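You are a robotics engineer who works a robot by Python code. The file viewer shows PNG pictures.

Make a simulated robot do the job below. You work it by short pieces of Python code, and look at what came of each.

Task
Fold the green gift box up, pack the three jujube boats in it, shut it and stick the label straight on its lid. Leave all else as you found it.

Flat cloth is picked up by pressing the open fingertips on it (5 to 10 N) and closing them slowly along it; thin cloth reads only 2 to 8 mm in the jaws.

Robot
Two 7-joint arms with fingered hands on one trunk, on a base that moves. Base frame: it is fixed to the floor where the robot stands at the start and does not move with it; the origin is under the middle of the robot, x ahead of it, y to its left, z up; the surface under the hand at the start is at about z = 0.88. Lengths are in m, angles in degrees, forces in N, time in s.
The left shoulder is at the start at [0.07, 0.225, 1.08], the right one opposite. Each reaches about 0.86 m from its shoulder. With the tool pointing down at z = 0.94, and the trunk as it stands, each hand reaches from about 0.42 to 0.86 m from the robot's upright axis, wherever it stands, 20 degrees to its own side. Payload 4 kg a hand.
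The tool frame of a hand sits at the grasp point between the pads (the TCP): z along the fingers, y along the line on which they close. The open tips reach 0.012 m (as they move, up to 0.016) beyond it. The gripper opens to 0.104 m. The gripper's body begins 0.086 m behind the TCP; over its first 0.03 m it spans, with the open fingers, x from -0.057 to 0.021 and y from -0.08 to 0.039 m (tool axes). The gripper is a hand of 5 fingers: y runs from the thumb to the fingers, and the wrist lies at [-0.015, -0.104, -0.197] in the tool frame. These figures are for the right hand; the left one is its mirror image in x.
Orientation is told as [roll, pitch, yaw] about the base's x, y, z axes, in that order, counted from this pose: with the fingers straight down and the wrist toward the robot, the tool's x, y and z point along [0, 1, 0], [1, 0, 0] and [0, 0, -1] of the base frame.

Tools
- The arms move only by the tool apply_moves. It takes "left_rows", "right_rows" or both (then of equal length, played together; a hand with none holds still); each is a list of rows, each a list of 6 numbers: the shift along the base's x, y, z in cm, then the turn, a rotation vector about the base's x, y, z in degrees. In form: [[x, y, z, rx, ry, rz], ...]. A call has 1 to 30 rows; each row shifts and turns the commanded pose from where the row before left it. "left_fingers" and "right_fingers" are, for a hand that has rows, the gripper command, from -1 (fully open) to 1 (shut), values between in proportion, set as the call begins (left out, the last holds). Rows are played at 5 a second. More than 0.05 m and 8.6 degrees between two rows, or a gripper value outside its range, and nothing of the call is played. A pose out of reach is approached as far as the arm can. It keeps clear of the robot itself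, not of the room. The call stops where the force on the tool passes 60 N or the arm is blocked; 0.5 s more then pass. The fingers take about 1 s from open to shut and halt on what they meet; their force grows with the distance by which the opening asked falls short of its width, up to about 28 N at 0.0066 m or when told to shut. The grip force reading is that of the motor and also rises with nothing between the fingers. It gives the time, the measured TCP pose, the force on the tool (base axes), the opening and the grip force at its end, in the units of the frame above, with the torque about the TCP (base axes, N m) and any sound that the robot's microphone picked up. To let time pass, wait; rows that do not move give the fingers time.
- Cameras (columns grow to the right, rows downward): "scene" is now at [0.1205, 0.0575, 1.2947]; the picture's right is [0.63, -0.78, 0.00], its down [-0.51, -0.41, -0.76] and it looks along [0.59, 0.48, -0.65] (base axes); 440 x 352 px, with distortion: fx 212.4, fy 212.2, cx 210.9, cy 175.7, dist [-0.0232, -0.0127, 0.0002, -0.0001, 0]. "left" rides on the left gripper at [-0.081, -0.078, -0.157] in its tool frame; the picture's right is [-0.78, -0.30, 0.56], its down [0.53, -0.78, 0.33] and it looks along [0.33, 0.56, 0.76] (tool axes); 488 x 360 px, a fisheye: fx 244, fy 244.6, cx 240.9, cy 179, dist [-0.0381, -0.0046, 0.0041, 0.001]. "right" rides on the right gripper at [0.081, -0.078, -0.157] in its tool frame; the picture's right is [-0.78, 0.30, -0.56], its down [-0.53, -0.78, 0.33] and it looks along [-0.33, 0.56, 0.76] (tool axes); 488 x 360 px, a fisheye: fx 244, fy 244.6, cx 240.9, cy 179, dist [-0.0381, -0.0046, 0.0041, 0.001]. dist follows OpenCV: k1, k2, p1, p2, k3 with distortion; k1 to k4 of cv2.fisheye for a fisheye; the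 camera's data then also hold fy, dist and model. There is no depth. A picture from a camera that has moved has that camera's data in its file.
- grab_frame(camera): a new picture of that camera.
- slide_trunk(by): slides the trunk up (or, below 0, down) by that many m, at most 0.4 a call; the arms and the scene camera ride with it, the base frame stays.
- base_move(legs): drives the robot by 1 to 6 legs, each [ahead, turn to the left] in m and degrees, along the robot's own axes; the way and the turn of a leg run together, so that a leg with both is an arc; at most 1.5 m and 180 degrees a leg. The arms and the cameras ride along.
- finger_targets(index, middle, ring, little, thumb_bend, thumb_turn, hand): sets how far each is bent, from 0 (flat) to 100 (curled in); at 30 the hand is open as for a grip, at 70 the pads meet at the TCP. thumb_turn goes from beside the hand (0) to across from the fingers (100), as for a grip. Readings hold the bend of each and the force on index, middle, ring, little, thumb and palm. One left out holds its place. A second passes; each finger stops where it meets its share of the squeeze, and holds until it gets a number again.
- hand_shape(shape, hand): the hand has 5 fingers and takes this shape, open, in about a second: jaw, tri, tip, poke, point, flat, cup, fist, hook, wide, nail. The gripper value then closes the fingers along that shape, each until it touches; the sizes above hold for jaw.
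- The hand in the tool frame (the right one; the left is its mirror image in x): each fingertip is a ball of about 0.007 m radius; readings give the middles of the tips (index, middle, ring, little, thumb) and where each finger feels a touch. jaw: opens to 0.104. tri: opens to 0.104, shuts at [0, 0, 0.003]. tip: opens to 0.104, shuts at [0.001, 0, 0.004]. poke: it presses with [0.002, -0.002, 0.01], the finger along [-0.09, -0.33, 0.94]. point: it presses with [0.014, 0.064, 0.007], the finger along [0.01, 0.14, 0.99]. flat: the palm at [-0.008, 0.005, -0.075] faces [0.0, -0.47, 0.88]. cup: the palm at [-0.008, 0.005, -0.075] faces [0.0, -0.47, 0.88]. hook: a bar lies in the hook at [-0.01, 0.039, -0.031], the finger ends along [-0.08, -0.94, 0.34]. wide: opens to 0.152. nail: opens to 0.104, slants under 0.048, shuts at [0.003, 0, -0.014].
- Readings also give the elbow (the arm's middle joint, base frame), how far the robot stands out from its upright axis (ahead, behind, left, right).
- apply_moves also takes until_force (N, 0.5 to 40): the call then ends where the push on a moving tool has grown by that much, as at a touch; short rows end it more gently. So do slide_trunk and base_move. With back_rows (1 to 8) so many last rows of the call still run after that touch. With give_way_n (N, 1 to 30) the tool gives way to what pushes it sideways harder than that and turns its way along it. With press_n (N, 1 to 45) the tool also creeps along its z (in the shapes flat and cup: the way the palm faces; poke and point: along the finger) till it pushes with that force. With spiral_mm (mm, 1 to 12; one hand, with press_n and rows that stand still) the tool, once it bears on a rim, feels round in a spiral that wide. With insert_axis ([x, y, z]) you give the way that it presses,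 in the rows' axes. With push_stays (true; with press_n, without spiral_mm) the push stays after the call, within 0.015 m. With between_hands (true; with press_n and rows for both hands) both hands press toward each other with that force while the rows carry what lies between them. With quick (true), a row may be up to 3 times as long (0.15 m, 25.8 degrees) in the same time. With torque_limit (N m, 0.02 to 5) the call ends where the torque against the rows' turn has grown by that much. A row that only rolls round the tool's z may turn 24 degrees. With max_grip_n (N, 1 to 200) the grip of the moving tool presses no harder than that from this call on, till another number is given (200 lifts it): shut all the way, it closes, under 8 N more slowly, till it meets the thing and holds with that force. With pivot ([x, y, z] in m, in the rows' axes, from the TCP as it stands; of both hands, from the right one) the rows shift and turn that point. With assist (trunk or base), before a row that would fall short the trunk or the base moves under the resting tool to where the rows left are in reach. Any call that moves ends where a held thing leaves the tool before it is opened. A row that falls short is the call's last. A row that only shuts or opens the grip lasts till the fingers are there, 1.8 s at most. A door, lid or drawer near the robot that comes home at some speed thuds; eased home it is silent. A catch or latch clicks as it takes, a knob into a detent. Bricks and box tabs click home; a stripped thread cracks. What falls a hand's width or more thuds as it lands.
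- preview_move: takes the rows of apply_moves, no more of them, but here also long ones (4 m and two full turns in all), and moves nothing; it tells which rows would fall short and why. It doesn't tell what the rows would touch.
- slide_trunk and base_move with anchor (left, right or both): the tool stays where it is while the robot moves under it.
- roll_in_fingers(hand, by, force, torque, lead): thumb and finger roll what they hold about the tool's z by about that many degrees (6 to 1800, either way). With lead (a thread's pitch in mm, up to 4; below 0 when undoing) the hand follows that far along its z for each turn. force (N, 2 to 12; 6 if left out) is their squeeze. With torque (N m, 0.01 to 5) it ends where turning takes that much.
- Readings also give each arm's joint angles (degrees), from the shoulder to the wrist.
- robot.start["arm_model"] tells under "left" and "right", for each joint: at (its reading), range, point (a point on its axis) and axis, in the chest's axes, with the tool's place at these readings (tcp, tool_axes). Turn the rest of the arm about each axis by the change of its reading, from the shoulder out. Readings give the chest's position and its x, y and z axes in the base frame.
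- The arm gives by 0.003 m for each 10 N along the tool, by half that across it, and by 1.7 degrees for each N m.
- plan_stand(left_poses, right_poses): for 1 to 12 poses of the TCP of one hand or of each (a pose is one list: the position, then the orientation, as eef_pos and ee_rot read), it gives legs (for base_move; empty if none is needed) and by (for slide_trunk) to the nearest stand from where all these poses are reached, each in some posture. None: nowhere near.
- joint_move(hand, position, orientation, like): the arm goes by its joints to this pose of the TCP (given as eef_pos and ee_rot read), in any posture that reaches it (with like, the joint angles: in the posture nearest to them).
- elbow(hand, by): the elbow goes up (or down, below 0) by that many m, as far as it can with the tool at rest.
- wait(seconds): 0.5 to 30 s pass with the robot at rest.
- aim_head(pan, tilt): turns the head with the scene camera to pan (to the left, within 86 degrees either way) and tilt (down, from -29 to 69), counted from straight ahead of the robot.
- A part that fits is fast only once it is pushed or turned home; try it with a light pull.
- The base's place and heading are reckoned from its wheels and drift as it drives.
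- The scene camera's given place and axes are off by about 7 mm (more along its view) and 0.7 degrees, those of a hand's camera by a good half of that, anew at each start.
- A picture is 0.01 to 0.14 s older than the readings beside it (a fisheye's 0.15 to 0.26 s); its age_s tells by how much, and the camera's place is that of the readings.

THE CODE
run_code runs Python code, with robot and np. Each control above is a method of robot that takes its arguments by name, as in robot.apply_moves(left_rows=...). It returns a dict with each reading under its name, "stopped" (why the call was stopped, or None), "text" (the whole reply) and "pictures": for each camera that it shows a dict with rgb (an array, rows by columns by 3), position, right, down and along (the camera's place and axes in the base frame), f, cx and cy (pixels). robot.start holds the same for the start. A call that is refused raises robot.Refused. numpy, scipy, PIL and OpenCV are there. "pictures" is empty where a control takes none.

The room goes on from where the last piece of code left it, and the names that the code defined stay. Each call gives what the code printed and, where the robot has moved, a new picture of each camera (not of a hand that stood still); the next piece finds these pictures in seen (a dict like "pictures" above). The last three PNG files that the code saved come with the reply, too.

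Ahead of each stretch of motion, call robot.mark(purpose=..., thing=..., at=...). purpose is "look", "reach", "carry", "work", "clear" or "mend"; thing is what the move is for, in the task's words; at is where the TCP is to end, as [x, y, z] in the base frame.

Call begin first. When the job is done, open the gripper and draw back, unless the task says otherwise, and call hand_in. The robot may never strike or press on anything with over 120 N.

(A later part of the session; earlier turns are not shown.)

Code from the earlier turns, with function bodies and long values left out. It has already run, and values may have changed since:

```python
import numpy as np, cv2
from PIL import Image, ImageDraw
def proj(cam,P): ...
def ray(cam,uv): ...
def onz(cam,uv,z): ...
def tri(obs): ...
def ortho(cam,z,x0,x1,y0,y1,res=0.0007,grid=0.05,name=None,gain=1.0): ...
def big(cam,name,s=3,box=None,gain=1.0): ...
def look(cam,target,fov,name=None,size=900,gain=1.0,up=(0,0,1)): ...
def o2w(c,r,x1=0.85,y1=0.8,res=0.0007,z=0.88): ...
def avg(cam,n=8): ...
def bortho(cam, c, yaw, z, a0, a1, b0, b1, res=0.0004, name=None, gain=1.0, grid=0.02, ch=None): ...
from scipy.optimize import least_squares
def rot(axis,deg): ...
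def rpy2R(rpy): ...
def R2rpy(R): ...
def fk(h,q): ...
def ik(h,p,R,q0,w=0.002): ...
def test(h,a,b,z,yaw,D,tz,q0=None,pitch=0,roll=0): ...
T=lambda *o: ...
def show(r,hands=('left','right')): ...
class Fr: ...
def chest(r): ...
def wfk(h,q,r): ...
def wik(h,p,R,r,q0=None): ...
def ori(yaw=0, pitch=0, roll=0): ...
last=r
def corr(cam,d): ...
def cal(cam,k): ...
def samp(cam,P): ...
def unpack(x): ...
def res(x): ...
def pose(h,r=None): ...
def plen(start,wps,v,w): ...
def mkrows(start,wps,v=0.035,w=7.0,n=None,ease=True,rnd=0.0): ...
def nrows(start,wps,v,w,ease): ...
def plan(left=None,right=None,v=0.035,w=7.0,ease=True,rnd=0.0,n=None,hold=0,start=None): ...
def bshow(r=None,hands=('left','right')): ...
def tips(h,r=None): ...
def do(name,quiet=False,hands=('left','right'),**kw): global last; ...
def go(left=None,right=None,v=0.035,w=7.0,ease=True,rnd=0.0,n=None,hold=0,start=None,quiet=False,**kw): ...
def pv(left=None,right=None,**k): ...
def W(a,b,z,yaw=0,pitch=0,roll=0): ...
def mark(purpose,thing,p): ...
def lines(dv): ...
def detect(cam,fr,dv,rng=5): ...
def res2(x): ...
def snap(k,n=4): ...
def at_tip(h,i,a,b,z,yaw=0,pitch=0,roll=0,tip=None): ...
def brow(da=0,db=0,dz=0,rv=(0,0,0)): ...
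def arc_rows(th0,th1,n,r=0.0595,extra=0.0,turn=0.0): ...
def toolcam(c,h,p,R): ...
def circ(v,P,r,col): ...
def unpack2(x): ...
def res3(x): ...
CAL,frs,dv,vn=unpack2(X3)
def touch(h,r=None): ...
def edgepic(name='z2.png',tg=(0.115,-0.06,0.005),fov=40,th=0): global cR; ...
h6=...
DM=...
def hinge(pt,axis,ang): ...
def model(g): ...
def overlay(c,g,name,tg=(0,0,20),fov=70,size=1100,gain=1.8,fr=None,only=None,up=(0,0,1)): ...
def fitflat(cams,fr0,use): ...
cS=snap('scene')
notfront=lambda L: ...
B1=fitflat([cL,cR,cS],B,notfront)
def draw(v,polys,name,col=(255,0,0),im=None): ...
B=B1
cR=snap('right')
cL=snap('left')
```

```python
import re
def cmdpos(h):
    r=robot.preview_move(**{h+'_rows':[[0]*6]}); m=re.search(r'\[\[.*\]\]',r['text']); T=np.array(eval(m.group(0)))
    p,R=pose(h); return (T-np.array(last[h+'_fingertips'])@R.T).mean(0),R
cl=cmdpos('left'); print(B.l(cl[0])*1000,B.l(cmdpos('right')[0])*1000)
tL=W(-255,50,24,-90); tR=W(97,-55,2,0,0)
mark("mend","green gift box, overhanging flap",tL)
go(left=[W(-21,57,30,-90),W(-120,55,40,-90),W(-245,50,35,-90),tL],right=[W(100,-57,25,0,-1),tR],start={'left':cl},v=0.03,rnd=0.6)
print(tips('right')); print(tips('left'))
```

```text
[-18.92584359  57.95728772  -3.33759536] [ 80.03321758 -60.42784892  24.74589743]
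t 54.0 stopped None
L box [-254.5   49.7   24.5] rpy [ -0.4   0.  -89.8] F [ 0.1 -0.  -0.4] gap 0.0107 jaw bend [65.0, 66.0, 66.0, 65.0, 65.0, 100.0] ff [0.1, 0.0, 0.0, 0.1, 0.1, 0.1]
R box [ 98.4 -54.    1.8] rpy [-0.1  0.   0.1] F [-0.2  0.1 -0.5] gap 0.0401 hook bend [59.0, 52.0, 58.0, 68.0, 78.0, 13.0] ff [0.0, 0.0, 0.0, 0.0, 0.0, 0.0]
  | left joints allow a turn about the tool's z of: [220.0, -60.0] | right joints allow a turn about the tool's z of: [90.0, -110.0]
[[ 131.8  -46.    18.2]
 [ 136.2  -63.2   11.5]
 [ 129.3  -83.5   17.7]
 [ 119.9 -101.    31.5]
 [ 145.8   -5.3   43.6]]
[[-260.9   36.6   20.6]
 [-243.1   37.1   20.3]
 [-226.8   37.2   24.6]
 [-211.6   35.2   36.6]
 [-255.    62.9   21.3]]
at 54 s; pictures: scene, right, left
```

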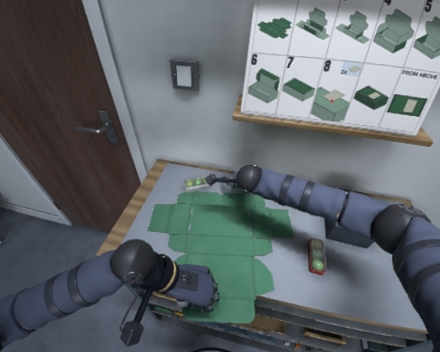

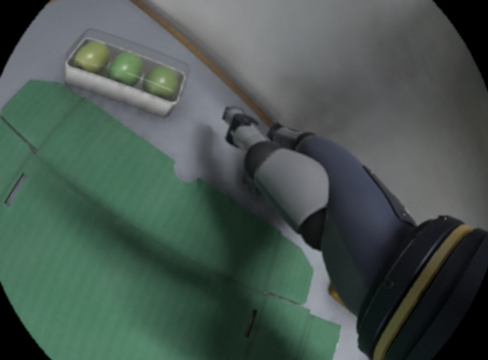

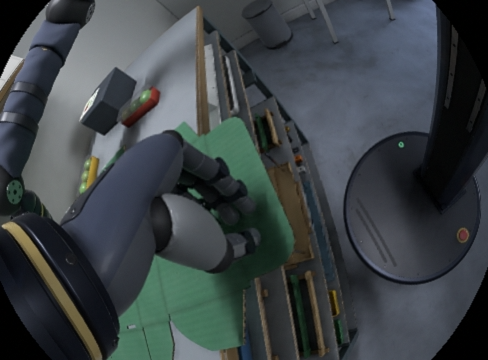

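```python
do('finger_targets',hand='right',little=25,quiet=True); print(tips('right'))
tL=W(-256,50,0,-90)
mark("work","green gift box, tip the blank up by its flap",tL)
go(left=[tL],v=0.006,hold=2)
print(touch('left'))
cR=snap('right');cL=snap('left');cS=snap('scene')
overlay(cR,{},'z1.png',tg=(90,-30,10),fov=75); overlay(cS,{},'z2.png',tg=(-50,0,10),fov=50);
```

```text
[[131.8 -45.6  18.2]
 [136.2 -62.8  11.5]
 [129.3 -83.1  17.7]
 [123.  -97.9  21.6]
 [145.8  -4.9  43.6]]
t 57.4 stopped None
L box [-256.8   51.2    0.6] rpy [  0.2   0.3 -89.8] F [-0.8 -0.8  2.7] gap 0.0108 jaw bend [65.0, 66.0, 67.0, 65.0, 65.0, 100.0] ff [0.0, 1.7, 0.6, 0.0, 0.0, 0.0]
R box [ 98.2 -53.6   1.8] rpy [-0.1  0.   0.1] F [ 0.2 -0.7 -0.3] gap 0.0351 fingers bend [59.0, 52.0, 58.0, 36.0, 78.0, 13.0] ff [0.0, 0.1, 0.0, 0.0, 0.1, 0.0]
  | left_mean force: [0.0, -0.24, 2.7] | left_touch: [-, [0.0159, 0.01, 0.0114], [0.0311, 0.0116, 0.0074], -, -] | right_mean force: [-0.08, -0.08, 0.34] | left joints allow a turn about the tool's z of: [230.0, -60.0]
[(1, 'box', [-240.8, 41.3, -10.8], 'rel', [4.5, 2.7, -7.3]), (2, 'box', [-225.6, 39.8, -6.8], 'rel', [3.9, 0.2, -7.1])]
at 57 s; pictures: scene, right, left, z1.png, z2.png
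```

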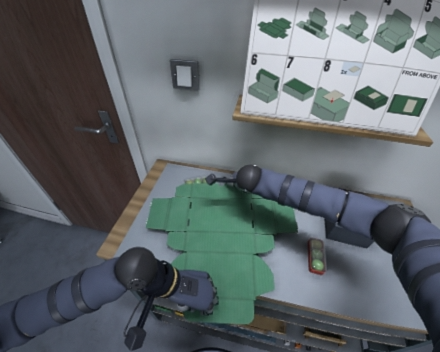

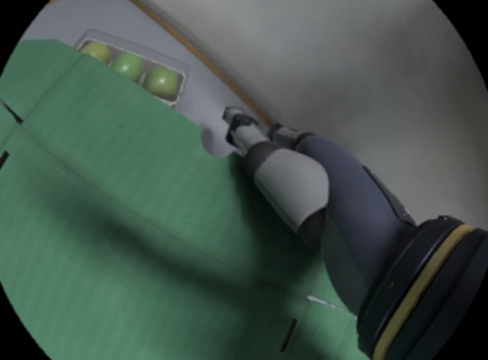

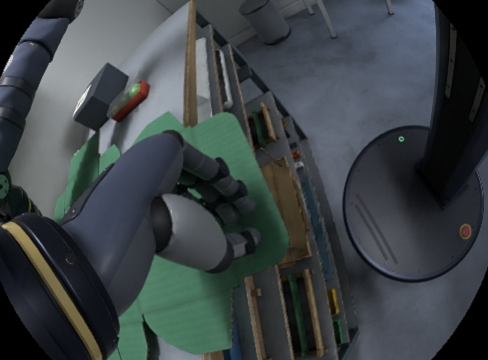

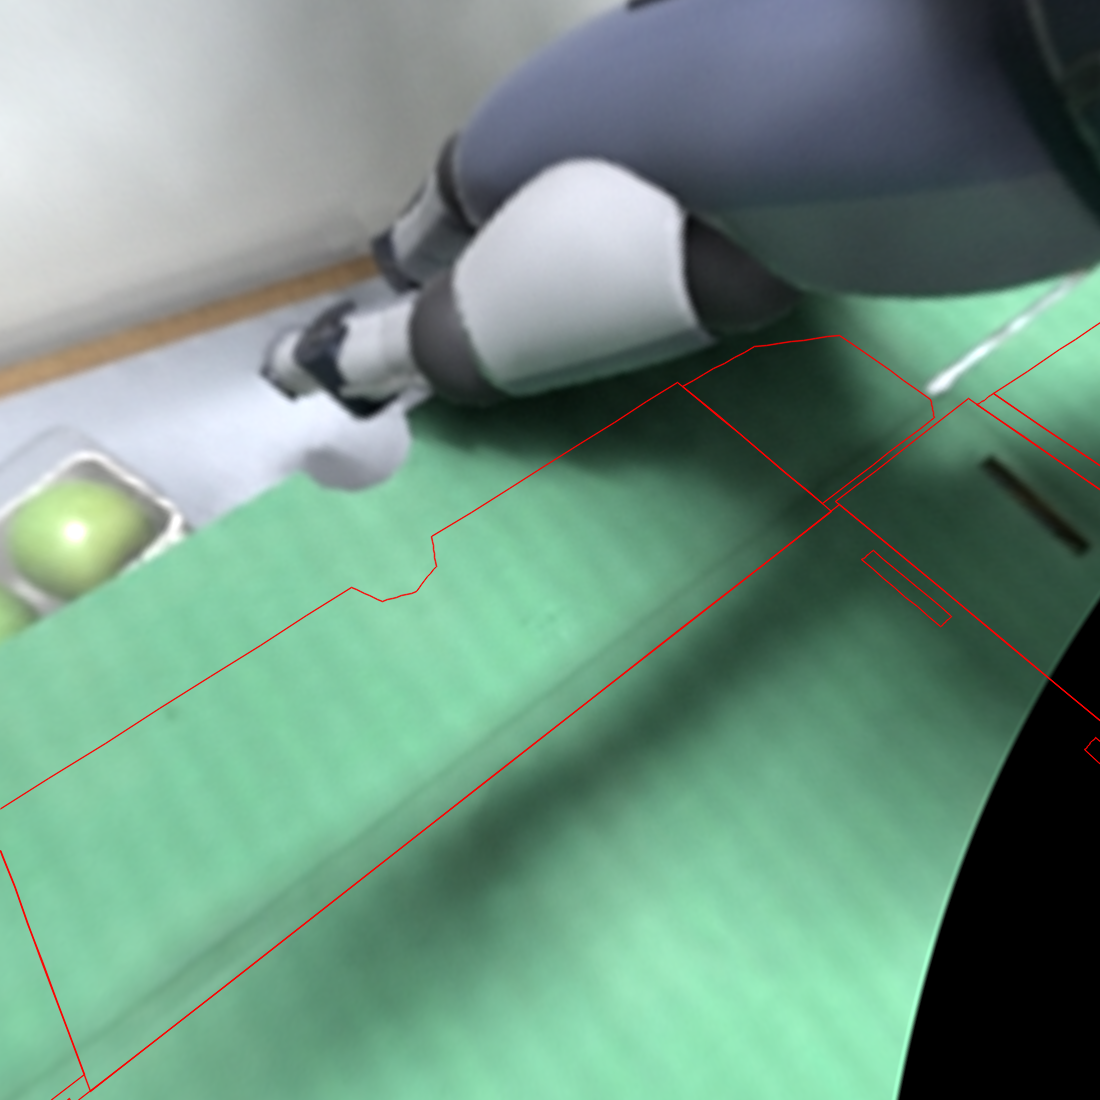

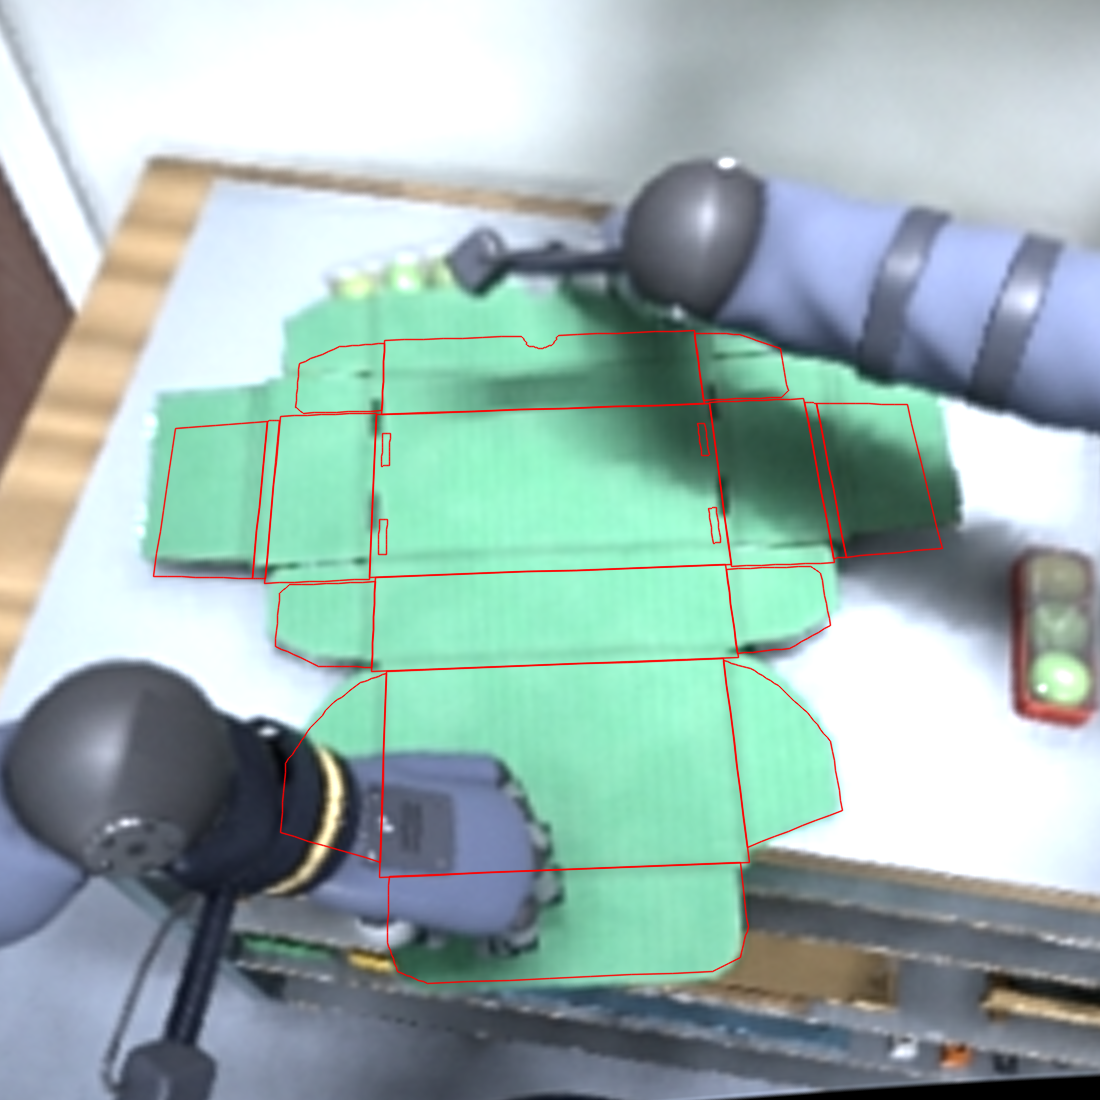

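```python
v1=look(cR,B.w([0.09,-0.03,0.01]),75,None,size=1100); v2=look(cS,B.w([-0.05,0,0.01]),50,None,size=1100)
def onplane(c,uv,ax,val,fr=None):
    fr=fr or B; o=fr.l(c['position']); d=fr.R.T@ray(c,uv); t=(val/1000-o[ax])/d[ax]; return ((o+t*d)*1000).round(1)
def btri(*obs):
    p,e=tri(list(obs)); return (B.l(p)*1000).round(1),np.round(np.array(e)*1000,1)
print(btri((v1,(930,392)),(v2,(712,357))))
print(onplane(v1,(303,472),1,12),onplane(v1,(412,415),1,-12),onplane(v1,(303,472),0,114),onplane(v1,(412,415),0,114))
```

```text
(array([ 52.7, -98.7,  50.5]), array([0.2, 0.2]))
[105.6  12.   59.6] [110.3 -12.   53.1] [114.   10.7  49.8] [114.  -13.5  48.7]
at 57 s; pictures: none, as the robot has not moved
```

```python
mark("work","green gift box, far wall",W(72,-54,-2.5))
L=[brow(dz=1.2),brow(dz=1.6),brow(dz=1.4),brow(),brow(),brow()]
Rr=[brow(-2,0,-1),brow(-5,0,-2),brow(-6,0,-1),brow(-6),brow(-5),brow(-2)]
do('apply_moves',left_rows=L,right_rows=Rr)
print(tips('right'),touch('right'))
cR=snap('right'); v1=overlay(cR,{},'z1.png',tg=(90,-30,10),fov=75)
```

```text
t 58.9 stopped None
L box [-255.9   50.5    5.2] rpy [  0.    0.4 -89.9] F [-0.9  0.1  1.1] gap 0.0108 jaw bend [65.0, 67.0, 66.0, 65.0, 65.0, 100.0] ff [0.0, 1.4, 0.1, 0.0, 0.1, 0.0]
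R box [ 72.7 -55.4  -1. ] rpy [-0.1  0.   0.1] F [-0.1 -0.2  0.2] gap 0.0351 fingers bend [59.0, 52.0, 58.0, 27.0, 78.0, 13.0] ff [0.0, 0.0, 0.1, 0.1, 0.0, 0.0]
  | left_touch: [-, [0.0154, 0.0088, 0.0111], -, -, -] | left joints allow a turn about the tool's z of: [220.0, -60.0] | right joints allow a turn about the tool's z of: [110.0, -130.0]
[[ 106.2  -47.4   15.4]
 [ 110.5  -64.6    8.7]
 [ 103.6  -84.9   14.9]
 [ 131.2 -103.5   18.5]
 [ 120.1   -6.7   40.8]] None
at 59 s; pictures: scene, right, left, z1.png
```

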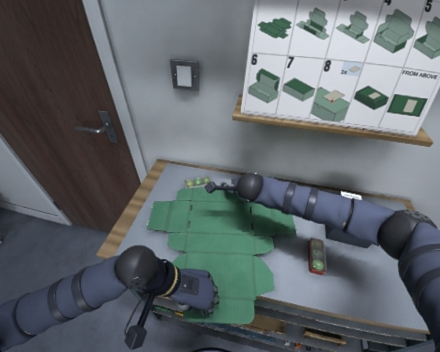

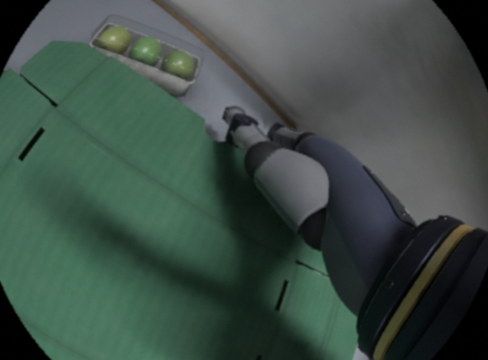

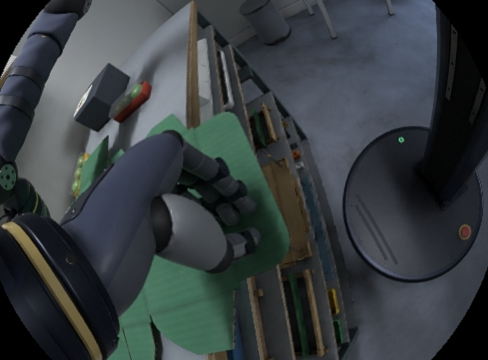

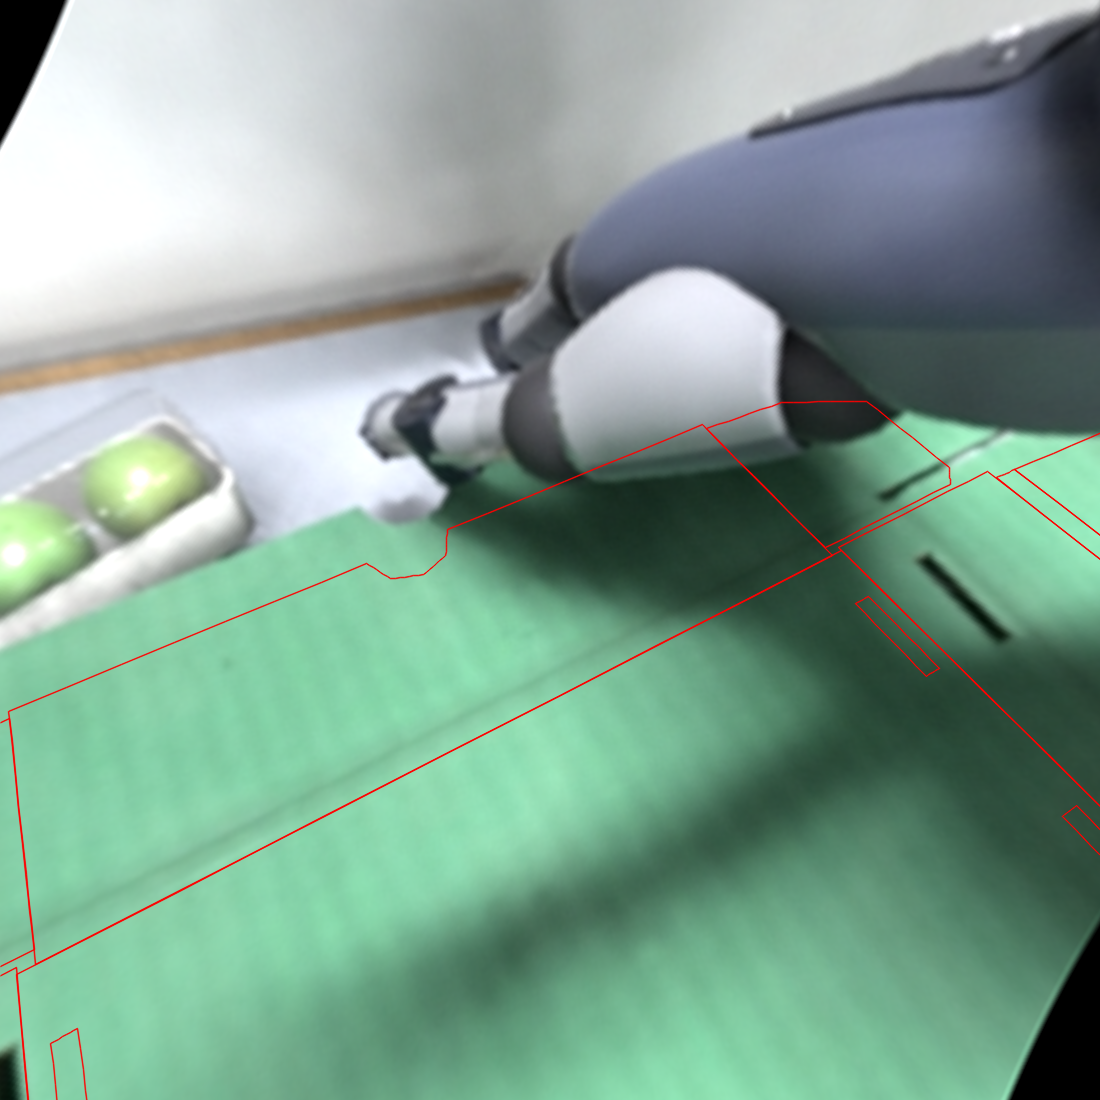

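```python
tL=W(-20,74,22,-90)
mark("reach","green gift box, hold the floor down",tL)
go(left=[W(-253,51,20,-90),W(-200,62,35,-90)],v=0.02,rnd=0.5,quiet=True)
do('hand_shape',shape='wide',hand='left',quiet=True)
print(last['left_fingertips'])
go(left=[W(-90,76,28,-90),tL],v=0.035,rnd=0.5)
print(last['left_fingertips']); print(tips('left'),touch('right'))
```

```text
[[-0.0053, 0.0811, -0.0126], [0.0116, 0.0791, -0.0106], [0.0265, 0.0779, -0.0135], [0.0485, 0.0717, -0.0303], [0.0019, -0.082, -0.0139]]
t 63.3 stopped None
L box [-20.6  76.3  22.1] rpy [ -0.1  -0.1 -90. ] F [ 0.3  0.8 -0.1] gap 0.1519 wide bend [15.0, 16.0, 13.0, 0.0, 0.0, 100.0] ff [0.0, 0.1, 0.0, 0.0, 0.0, 0.0]
R box [ 72.3 -55.6  -1.4] rpy [-0.1  0.1  0.1] F [ 0.4 -0.8 -0.4] gap 0.0351 fingers bend [59.0, 52.0, 58.0, 27.0, 78.0, 13.0] ff [0.1, 0.0, 0.1, 0.1, 0.0, 0.0]
  | left joints allow a turn about the tool's z of: [130.0, -140.0]
[[-0.0063, 0.0823, -0.0151], [0.0102, 0.0839, -0.0129], [0.0289, 0.0838, -0.0171], [0.0462, 0.0781, -0.0378], [-0.0006, -0.0828, -0.015]]
[[-26.9  -6.   37.4]
 [-10.4  -7.6  35.1]
 [  8.3  -7.5  39.3]
 [ 25.7  -1.7  60. ]
 [-21.2 159.1  37. ]] None
at 63 s; pictures: scene, left
```

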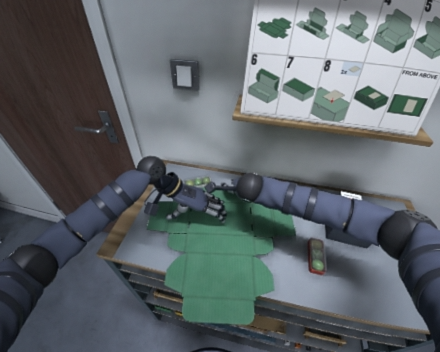

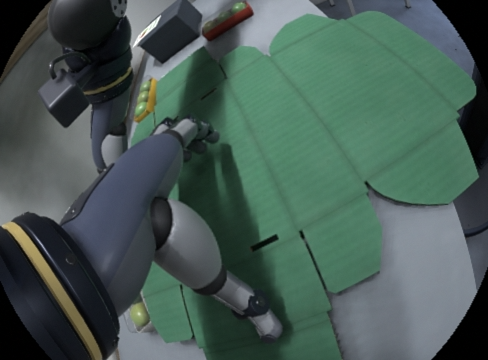

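```python
tL=W(-20,68,-3,-90)
mark("work","green gift box, hold the floor down",W(-20,68,-8,-90))
go(left=[W(-20,69,14,-90),tL],v=0.008,quiet=True)
do('apply_moves',left_rows=[brow(dz=-2)]*2+[[0]*6]*3,press_n=20,push_stays=True)
print(tips('left'),touch('left'),touch('right'),sep='\n')
def pics(g,tgR=(70,-30,10),tgL=(0,20,10),tgS=(-30,0,30),fR=85,fL=100,fS=45,only=None,which='RLS'):
    global cR,cL,cS,vR,vL,vS
    if 'R' in which: cR=snap('right'); vR=overlay(cR,g,'zR.png',tg=tgR,fov=fR,only=only)
    if 'L' in which: cL=snap('left'); vL=overlay(cL,g,'zL.png',tg=tgL,fov=fL,only=only)
    if 'S' in which: cS=snap('scene'); vS=overlay(cS,g,'zS.png',tg=tgS,fov=fS,only=only,gain=1.4,size=900)
pics({'front':25})
```

```text
t 66.2 stopped None
L box [-20.3  64.6  -7.2] rpy [  0.6  -1.1 -89.9] F [-1.   2.5 17.3] gap 0.152 wide bend [15.0, 14.0, 13.0, 0.0, 0.0, 100.0] ff [0.1, 11.8, 0.1, 0.0, 5.5, 0.1]
R box [ 70.2 -53.9  -3.5] rpy [-0.   0.4  0. ] F [-0.1 -0.8 -5.7] gap 0.0355 fingers bend [59.0, 52.0, 58.0, 27.0, 78.0, 13.0] ff [3.0, 0.0, 2.3, 0.1, 0.0, 0.0]
  | left_mean force: [-1.35, 2.76, 17.35] | left_still pressing with: 20 | left_touch: [-, [0.0134, 0.09, -0.0085], -, -, [0.0002, -0.084, -0.0095]] | right_mean force: [0.58, -0.95, -4.91] | right_touch: [[0.0086, 0.0368, -0.0232], -, [-0.028, 0.036, -0.0227], -, -] | left joints allow a turn about the tool's z of: [130.0, -140.0]
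[[-26.6 -17.4   9.4]
 [ -9.7 -20.2   8.8]
 [  8.6 -18.8  11.8]
 [ 25.7 -12.7  32.6]
 [-20.5 150.    8. ]]
[(1, 'box', [-6.8, -25.2, 3.2], 'rel', [2.9, -5.0, -5.7]), (4, 'box', [-20.3, 148.8, 0.7], 'rel', [0.2, -1.2, -7.3])]
[(0, 'box', [107.1, -45.3, 19.4], 'rel', [3.0, 0.7, 6.6]), (2, 'box', [106.3, -81.9, 18.9], 'rel', [5.1, 1.5, 7.8])]
at 66 s; pictures: scene, left, zR.png, zL.png, zS.png
```

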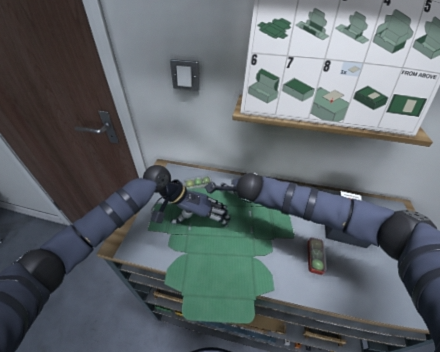

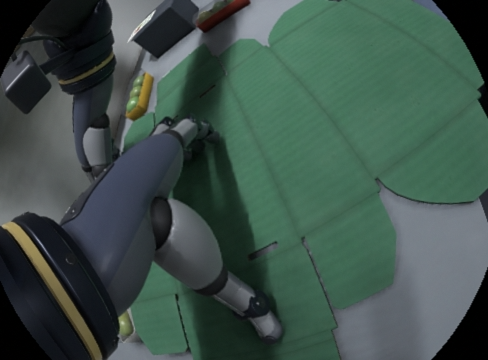

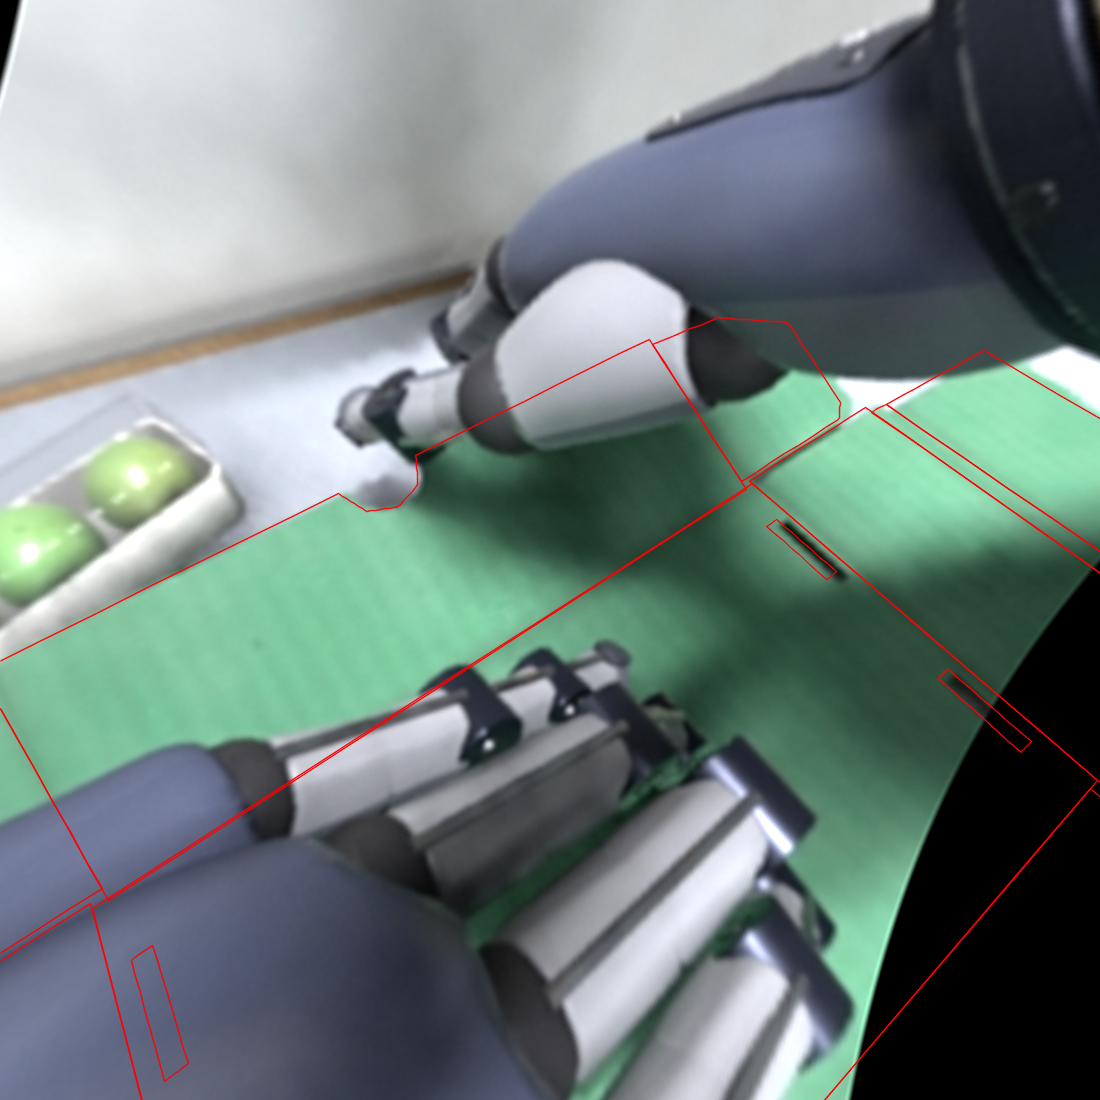

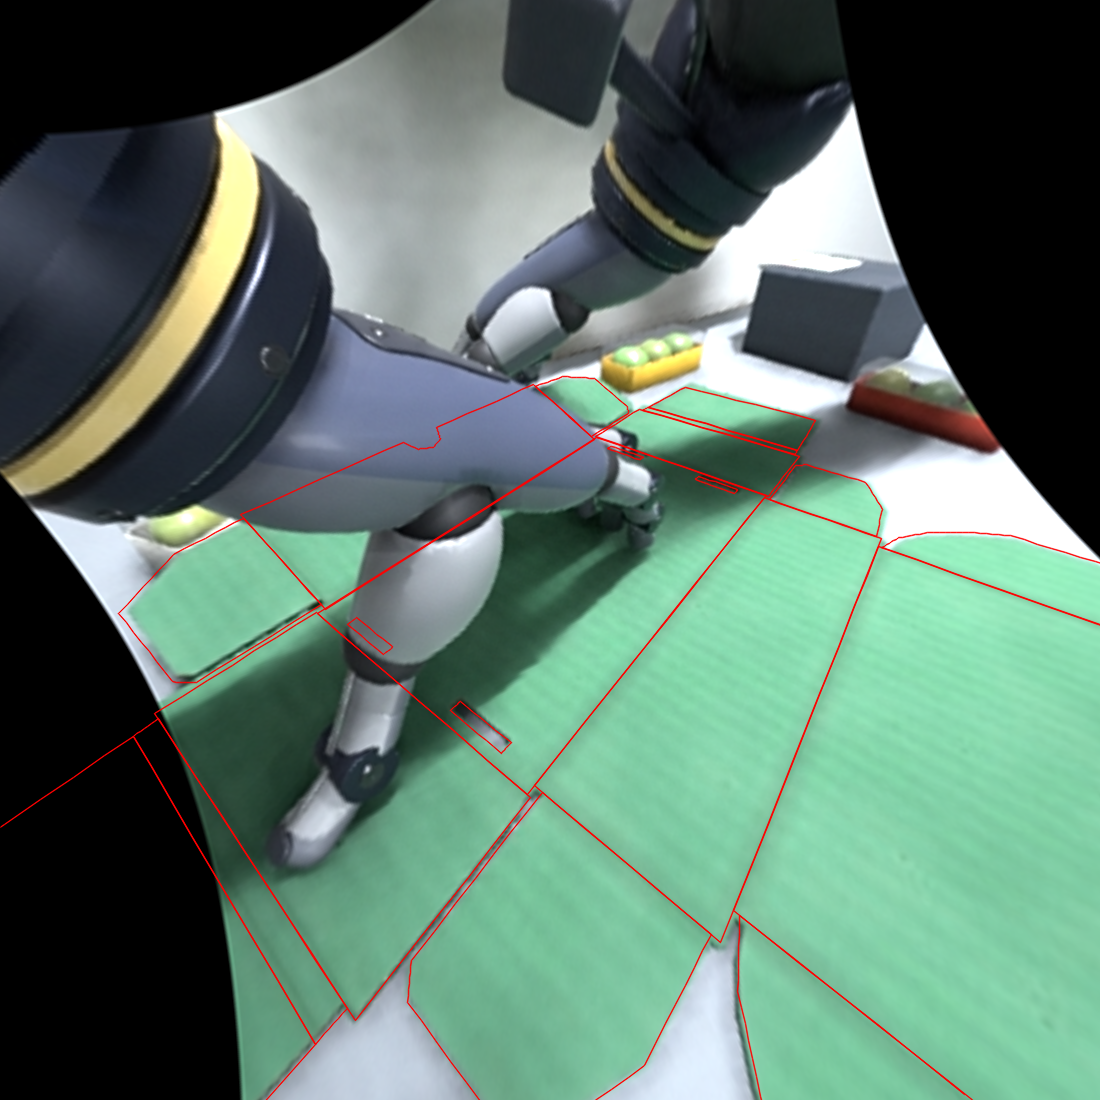

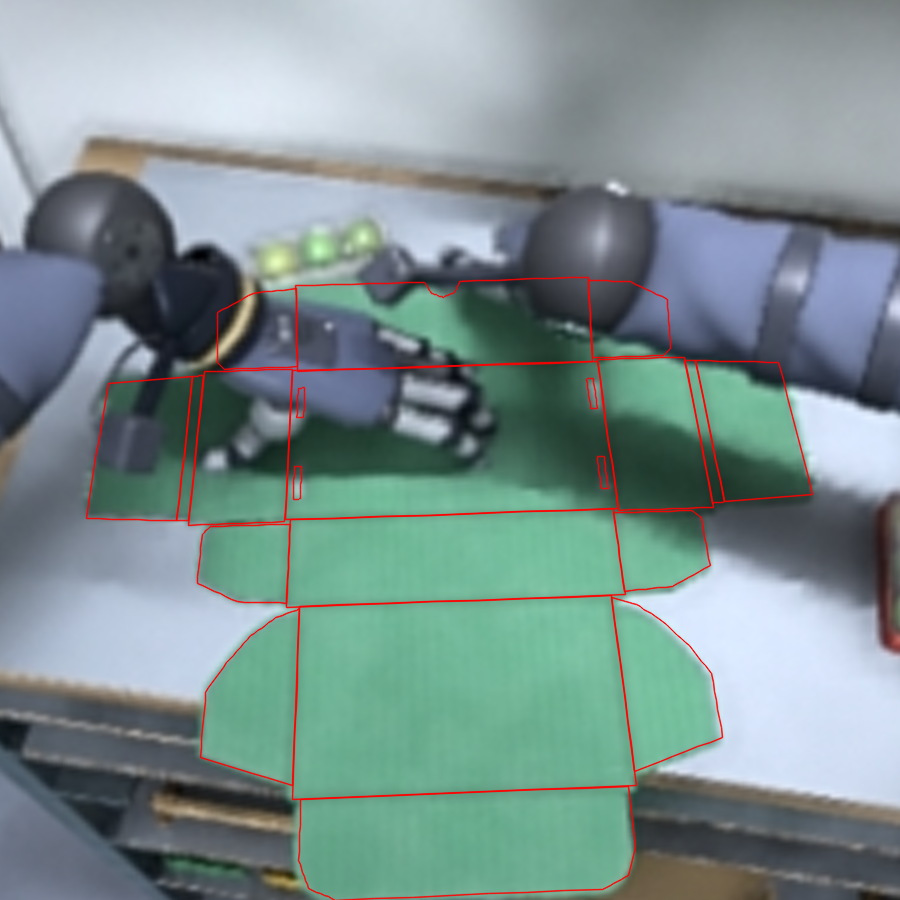

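```python
do('apply_moves',left_rows=[[0]*6]*3,press_n=28,push_stays=True,hands=('left',)); print(touch('left'))
ti=np.array(last['right_fingertips'][0])
wp=[at_tip('right',0,57.7+r_*np.cos(np.radians(f)),-50,-1+r_*np.sin(np.radians(f)),tip=ti) for f,r_ in zip(np.linspace(27,99,10),np.linspace(50.5,50,10))]
mark("work","green gift box, far wall",wp[-1])
go(right=wp,v=0.008,start={'right':cmdpos('right')},hold=2)
print(tips('right'),touch('right'),touch('left'),sep='\n')
pics({'front':108},tgR=(50,-30,20),which='RL')
```

```text
t 67.3 stopped None
L box [-19.4  62.7  -9.4] rpy [  0.8  -1.1 -89.9] F [-0.9  3.4 26.8] gap 0.152 wide bend [14.0, 15.0, 13.0, 0.0, 0.0, 100.0] ff [0.2, 13.9, 0.0, 0.0, 12.5, 0.0]
  | left_mean force: [-2.2, 3.1, 24.43] | left_still pressing with: 28 | left_touch: [-, [0.008, 0.0893, -0.0076], -, -, [0.0, -0.0858, -0.0113]] | right_mean force: [0.21, -1.04, -6.32] | right_touch: [[0.0085, 0.0334, -0.0215], -, [-0.0289, 0.0317, -0.0219], -, -] | left joints allow a turn about the tool's z of: [130.0, -140.0]
[(1, 'box', [-11.4, -26.4, 0.0], 'rel', [-2.6, -3.8, -7.3]), (4, 'box', [-19.8, 148.7, 0.2], 'rel', [-0.2, 0.4, -4.4])]
t 70.3 stopped None
L box [-19.3  62.8  -8.9] rpy [  0.9  -1.5 -89.8] F [-2.7  2.  26.7] gap 0.152 wide bend [14.0, 15.0, 13.0, 0.0, 0.0, 100.0] ff [0.0, 15.3, 0.1, 0.1, 11.6, 0.0]
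R box [ 16.4 -58.8  33.6] rpy [ 0.1 -0.5 -0.3] F [ 3.7  0.6 -0.7] gap 0.0352 fingers bend [58.0, 52.0, 55.0, 27.0, 78.0, 13.0] ff [1.0, 0.1, 2.5, 0.1, 0.0, 0.0]
  | left_mean force: [-2.72, 1.66, 26.87] | left_still pressing with: 28 | left_touch: [-, [0.0084, 0.0884, -0.006], -, -, [0.0006, -0.0856, -0.012]] | right_mean force: [3.56, 1.44, -0.76] | right_touch: [[0.0084, 0.0286, -0.0147], -, [-0.0294, 0.0283, -0.0113], -, -] | right joints allow a turn about the tool's z of: [110.0, -220.0]
[[  50.1  -51.1   50.5]
 [  54.   -68.3   43.6]
 [  50.2  -87.2   48.4]
 [  74.4 -107.5   53.4]
 [  63.7  -10.6   76. ]]
[(0, 'box', [44.9, -50.6, 48.6], 'rel', [-5.2, 0.5, -1.9]), (2, 'box', [44.4, -88.4, 45.1], 'rel', [-5.8, -1.2, -3.4])]
[(1, 'box', [-10.7, -25.4, -0.5], 'rel', [-2.9, -5.1, -7.0]), (4, 'box', [-19.2, 148.7, 0.9], 'rel', [-0.2, 1.2, -5.1])]
at 70 s; pictures: scene, right, zR.png, zL.png
```

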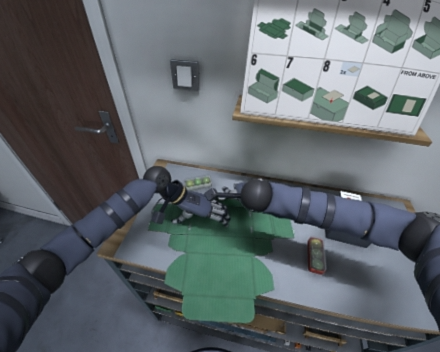

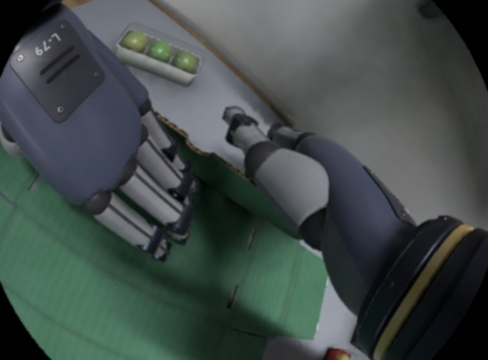

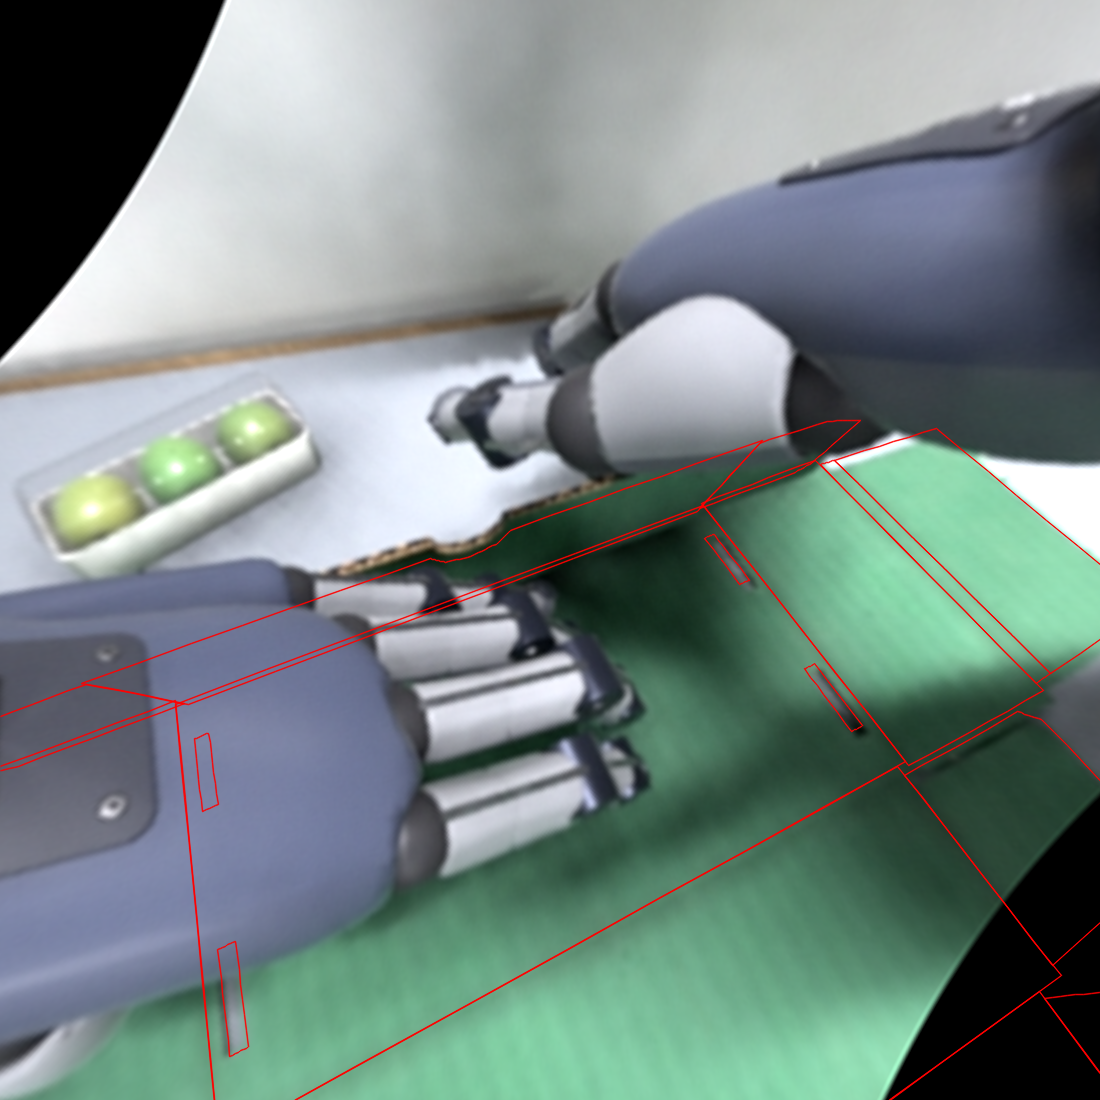

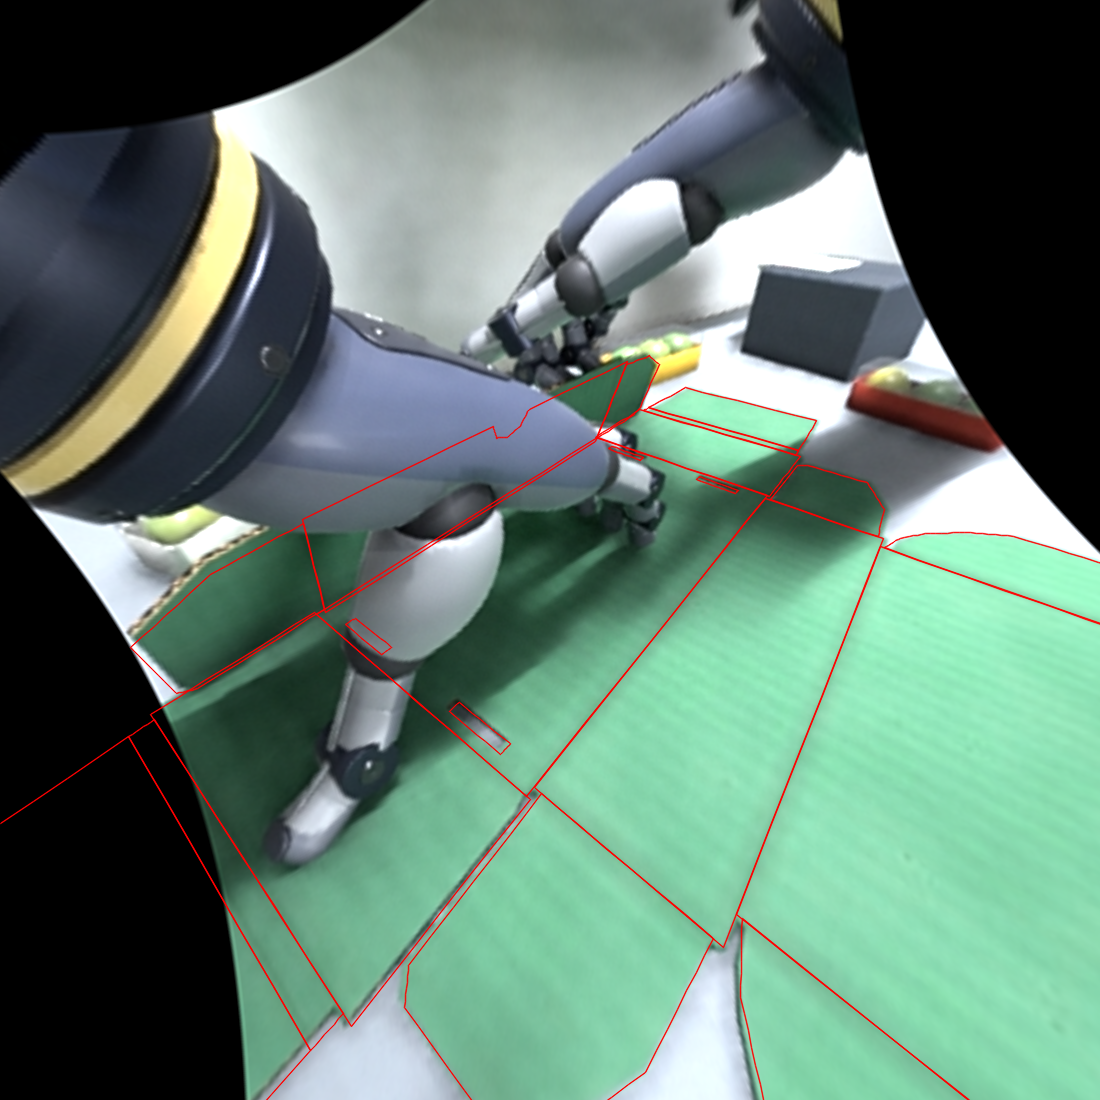

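```python
mark("clear","green gift box, far wall",W(31,-60,34))
do('apply_moves',right_rows=[brow(5,0,0),brow(6,-1,0),brow(3,-1,0),brow(),brow()],hands=('right',))
print(tips('right'),touch('right'),sep='\n')
pics({'front':90},tgR=(50,-30,20),which='RL')
```

```text
t 71.4 stopped None
R box [ 29.4 -60.8  33.5] rpy [ 0.1 -0.4 -0.2] F [ 2.1  0.6 -0.8] gap 0.0352 fingers bend [58.0, 52.0, 56.0, 27.0, 78.0, 13.0] ff [0.6, 0.1, 1.6, 0.0, 0.0, 0.0]
  | left_mean force: [-2.05, 0.45, 26.36] | left_still pressing with: 28 | left_touch: [-, [0.008, 0.0883, -0.0067], -, -, [-0.0007, -0.085, -0.0121]] | right_mean force: [1.68, 2.16, 0.18] | right_touch: [[0.0087, 0.0284, -0.0163], -, [-0.0281, 0.027, -0.0151], -, -] | right joints allow a turn about the tool's z of: [120.0, -210.0]
[[  63.1  -53.1   50.3]
 [  67.1  -70.3   43.4]
 [  62.5  -88.3   48.5]
 [  87.5 -109.4   53.2]
 [  76.8  -12.6   75.8]]
[(0, 'box', [57.7, -52.3, 50.0], 'rel', [-5.4, 0.8, -0.3]), (2, 'box', [56.2, -89.1, 48.7], 'rel', [-6.3, -0.8, 0.3])]
at 71 s; pictures: scene, right, zR.png, zL.png
```

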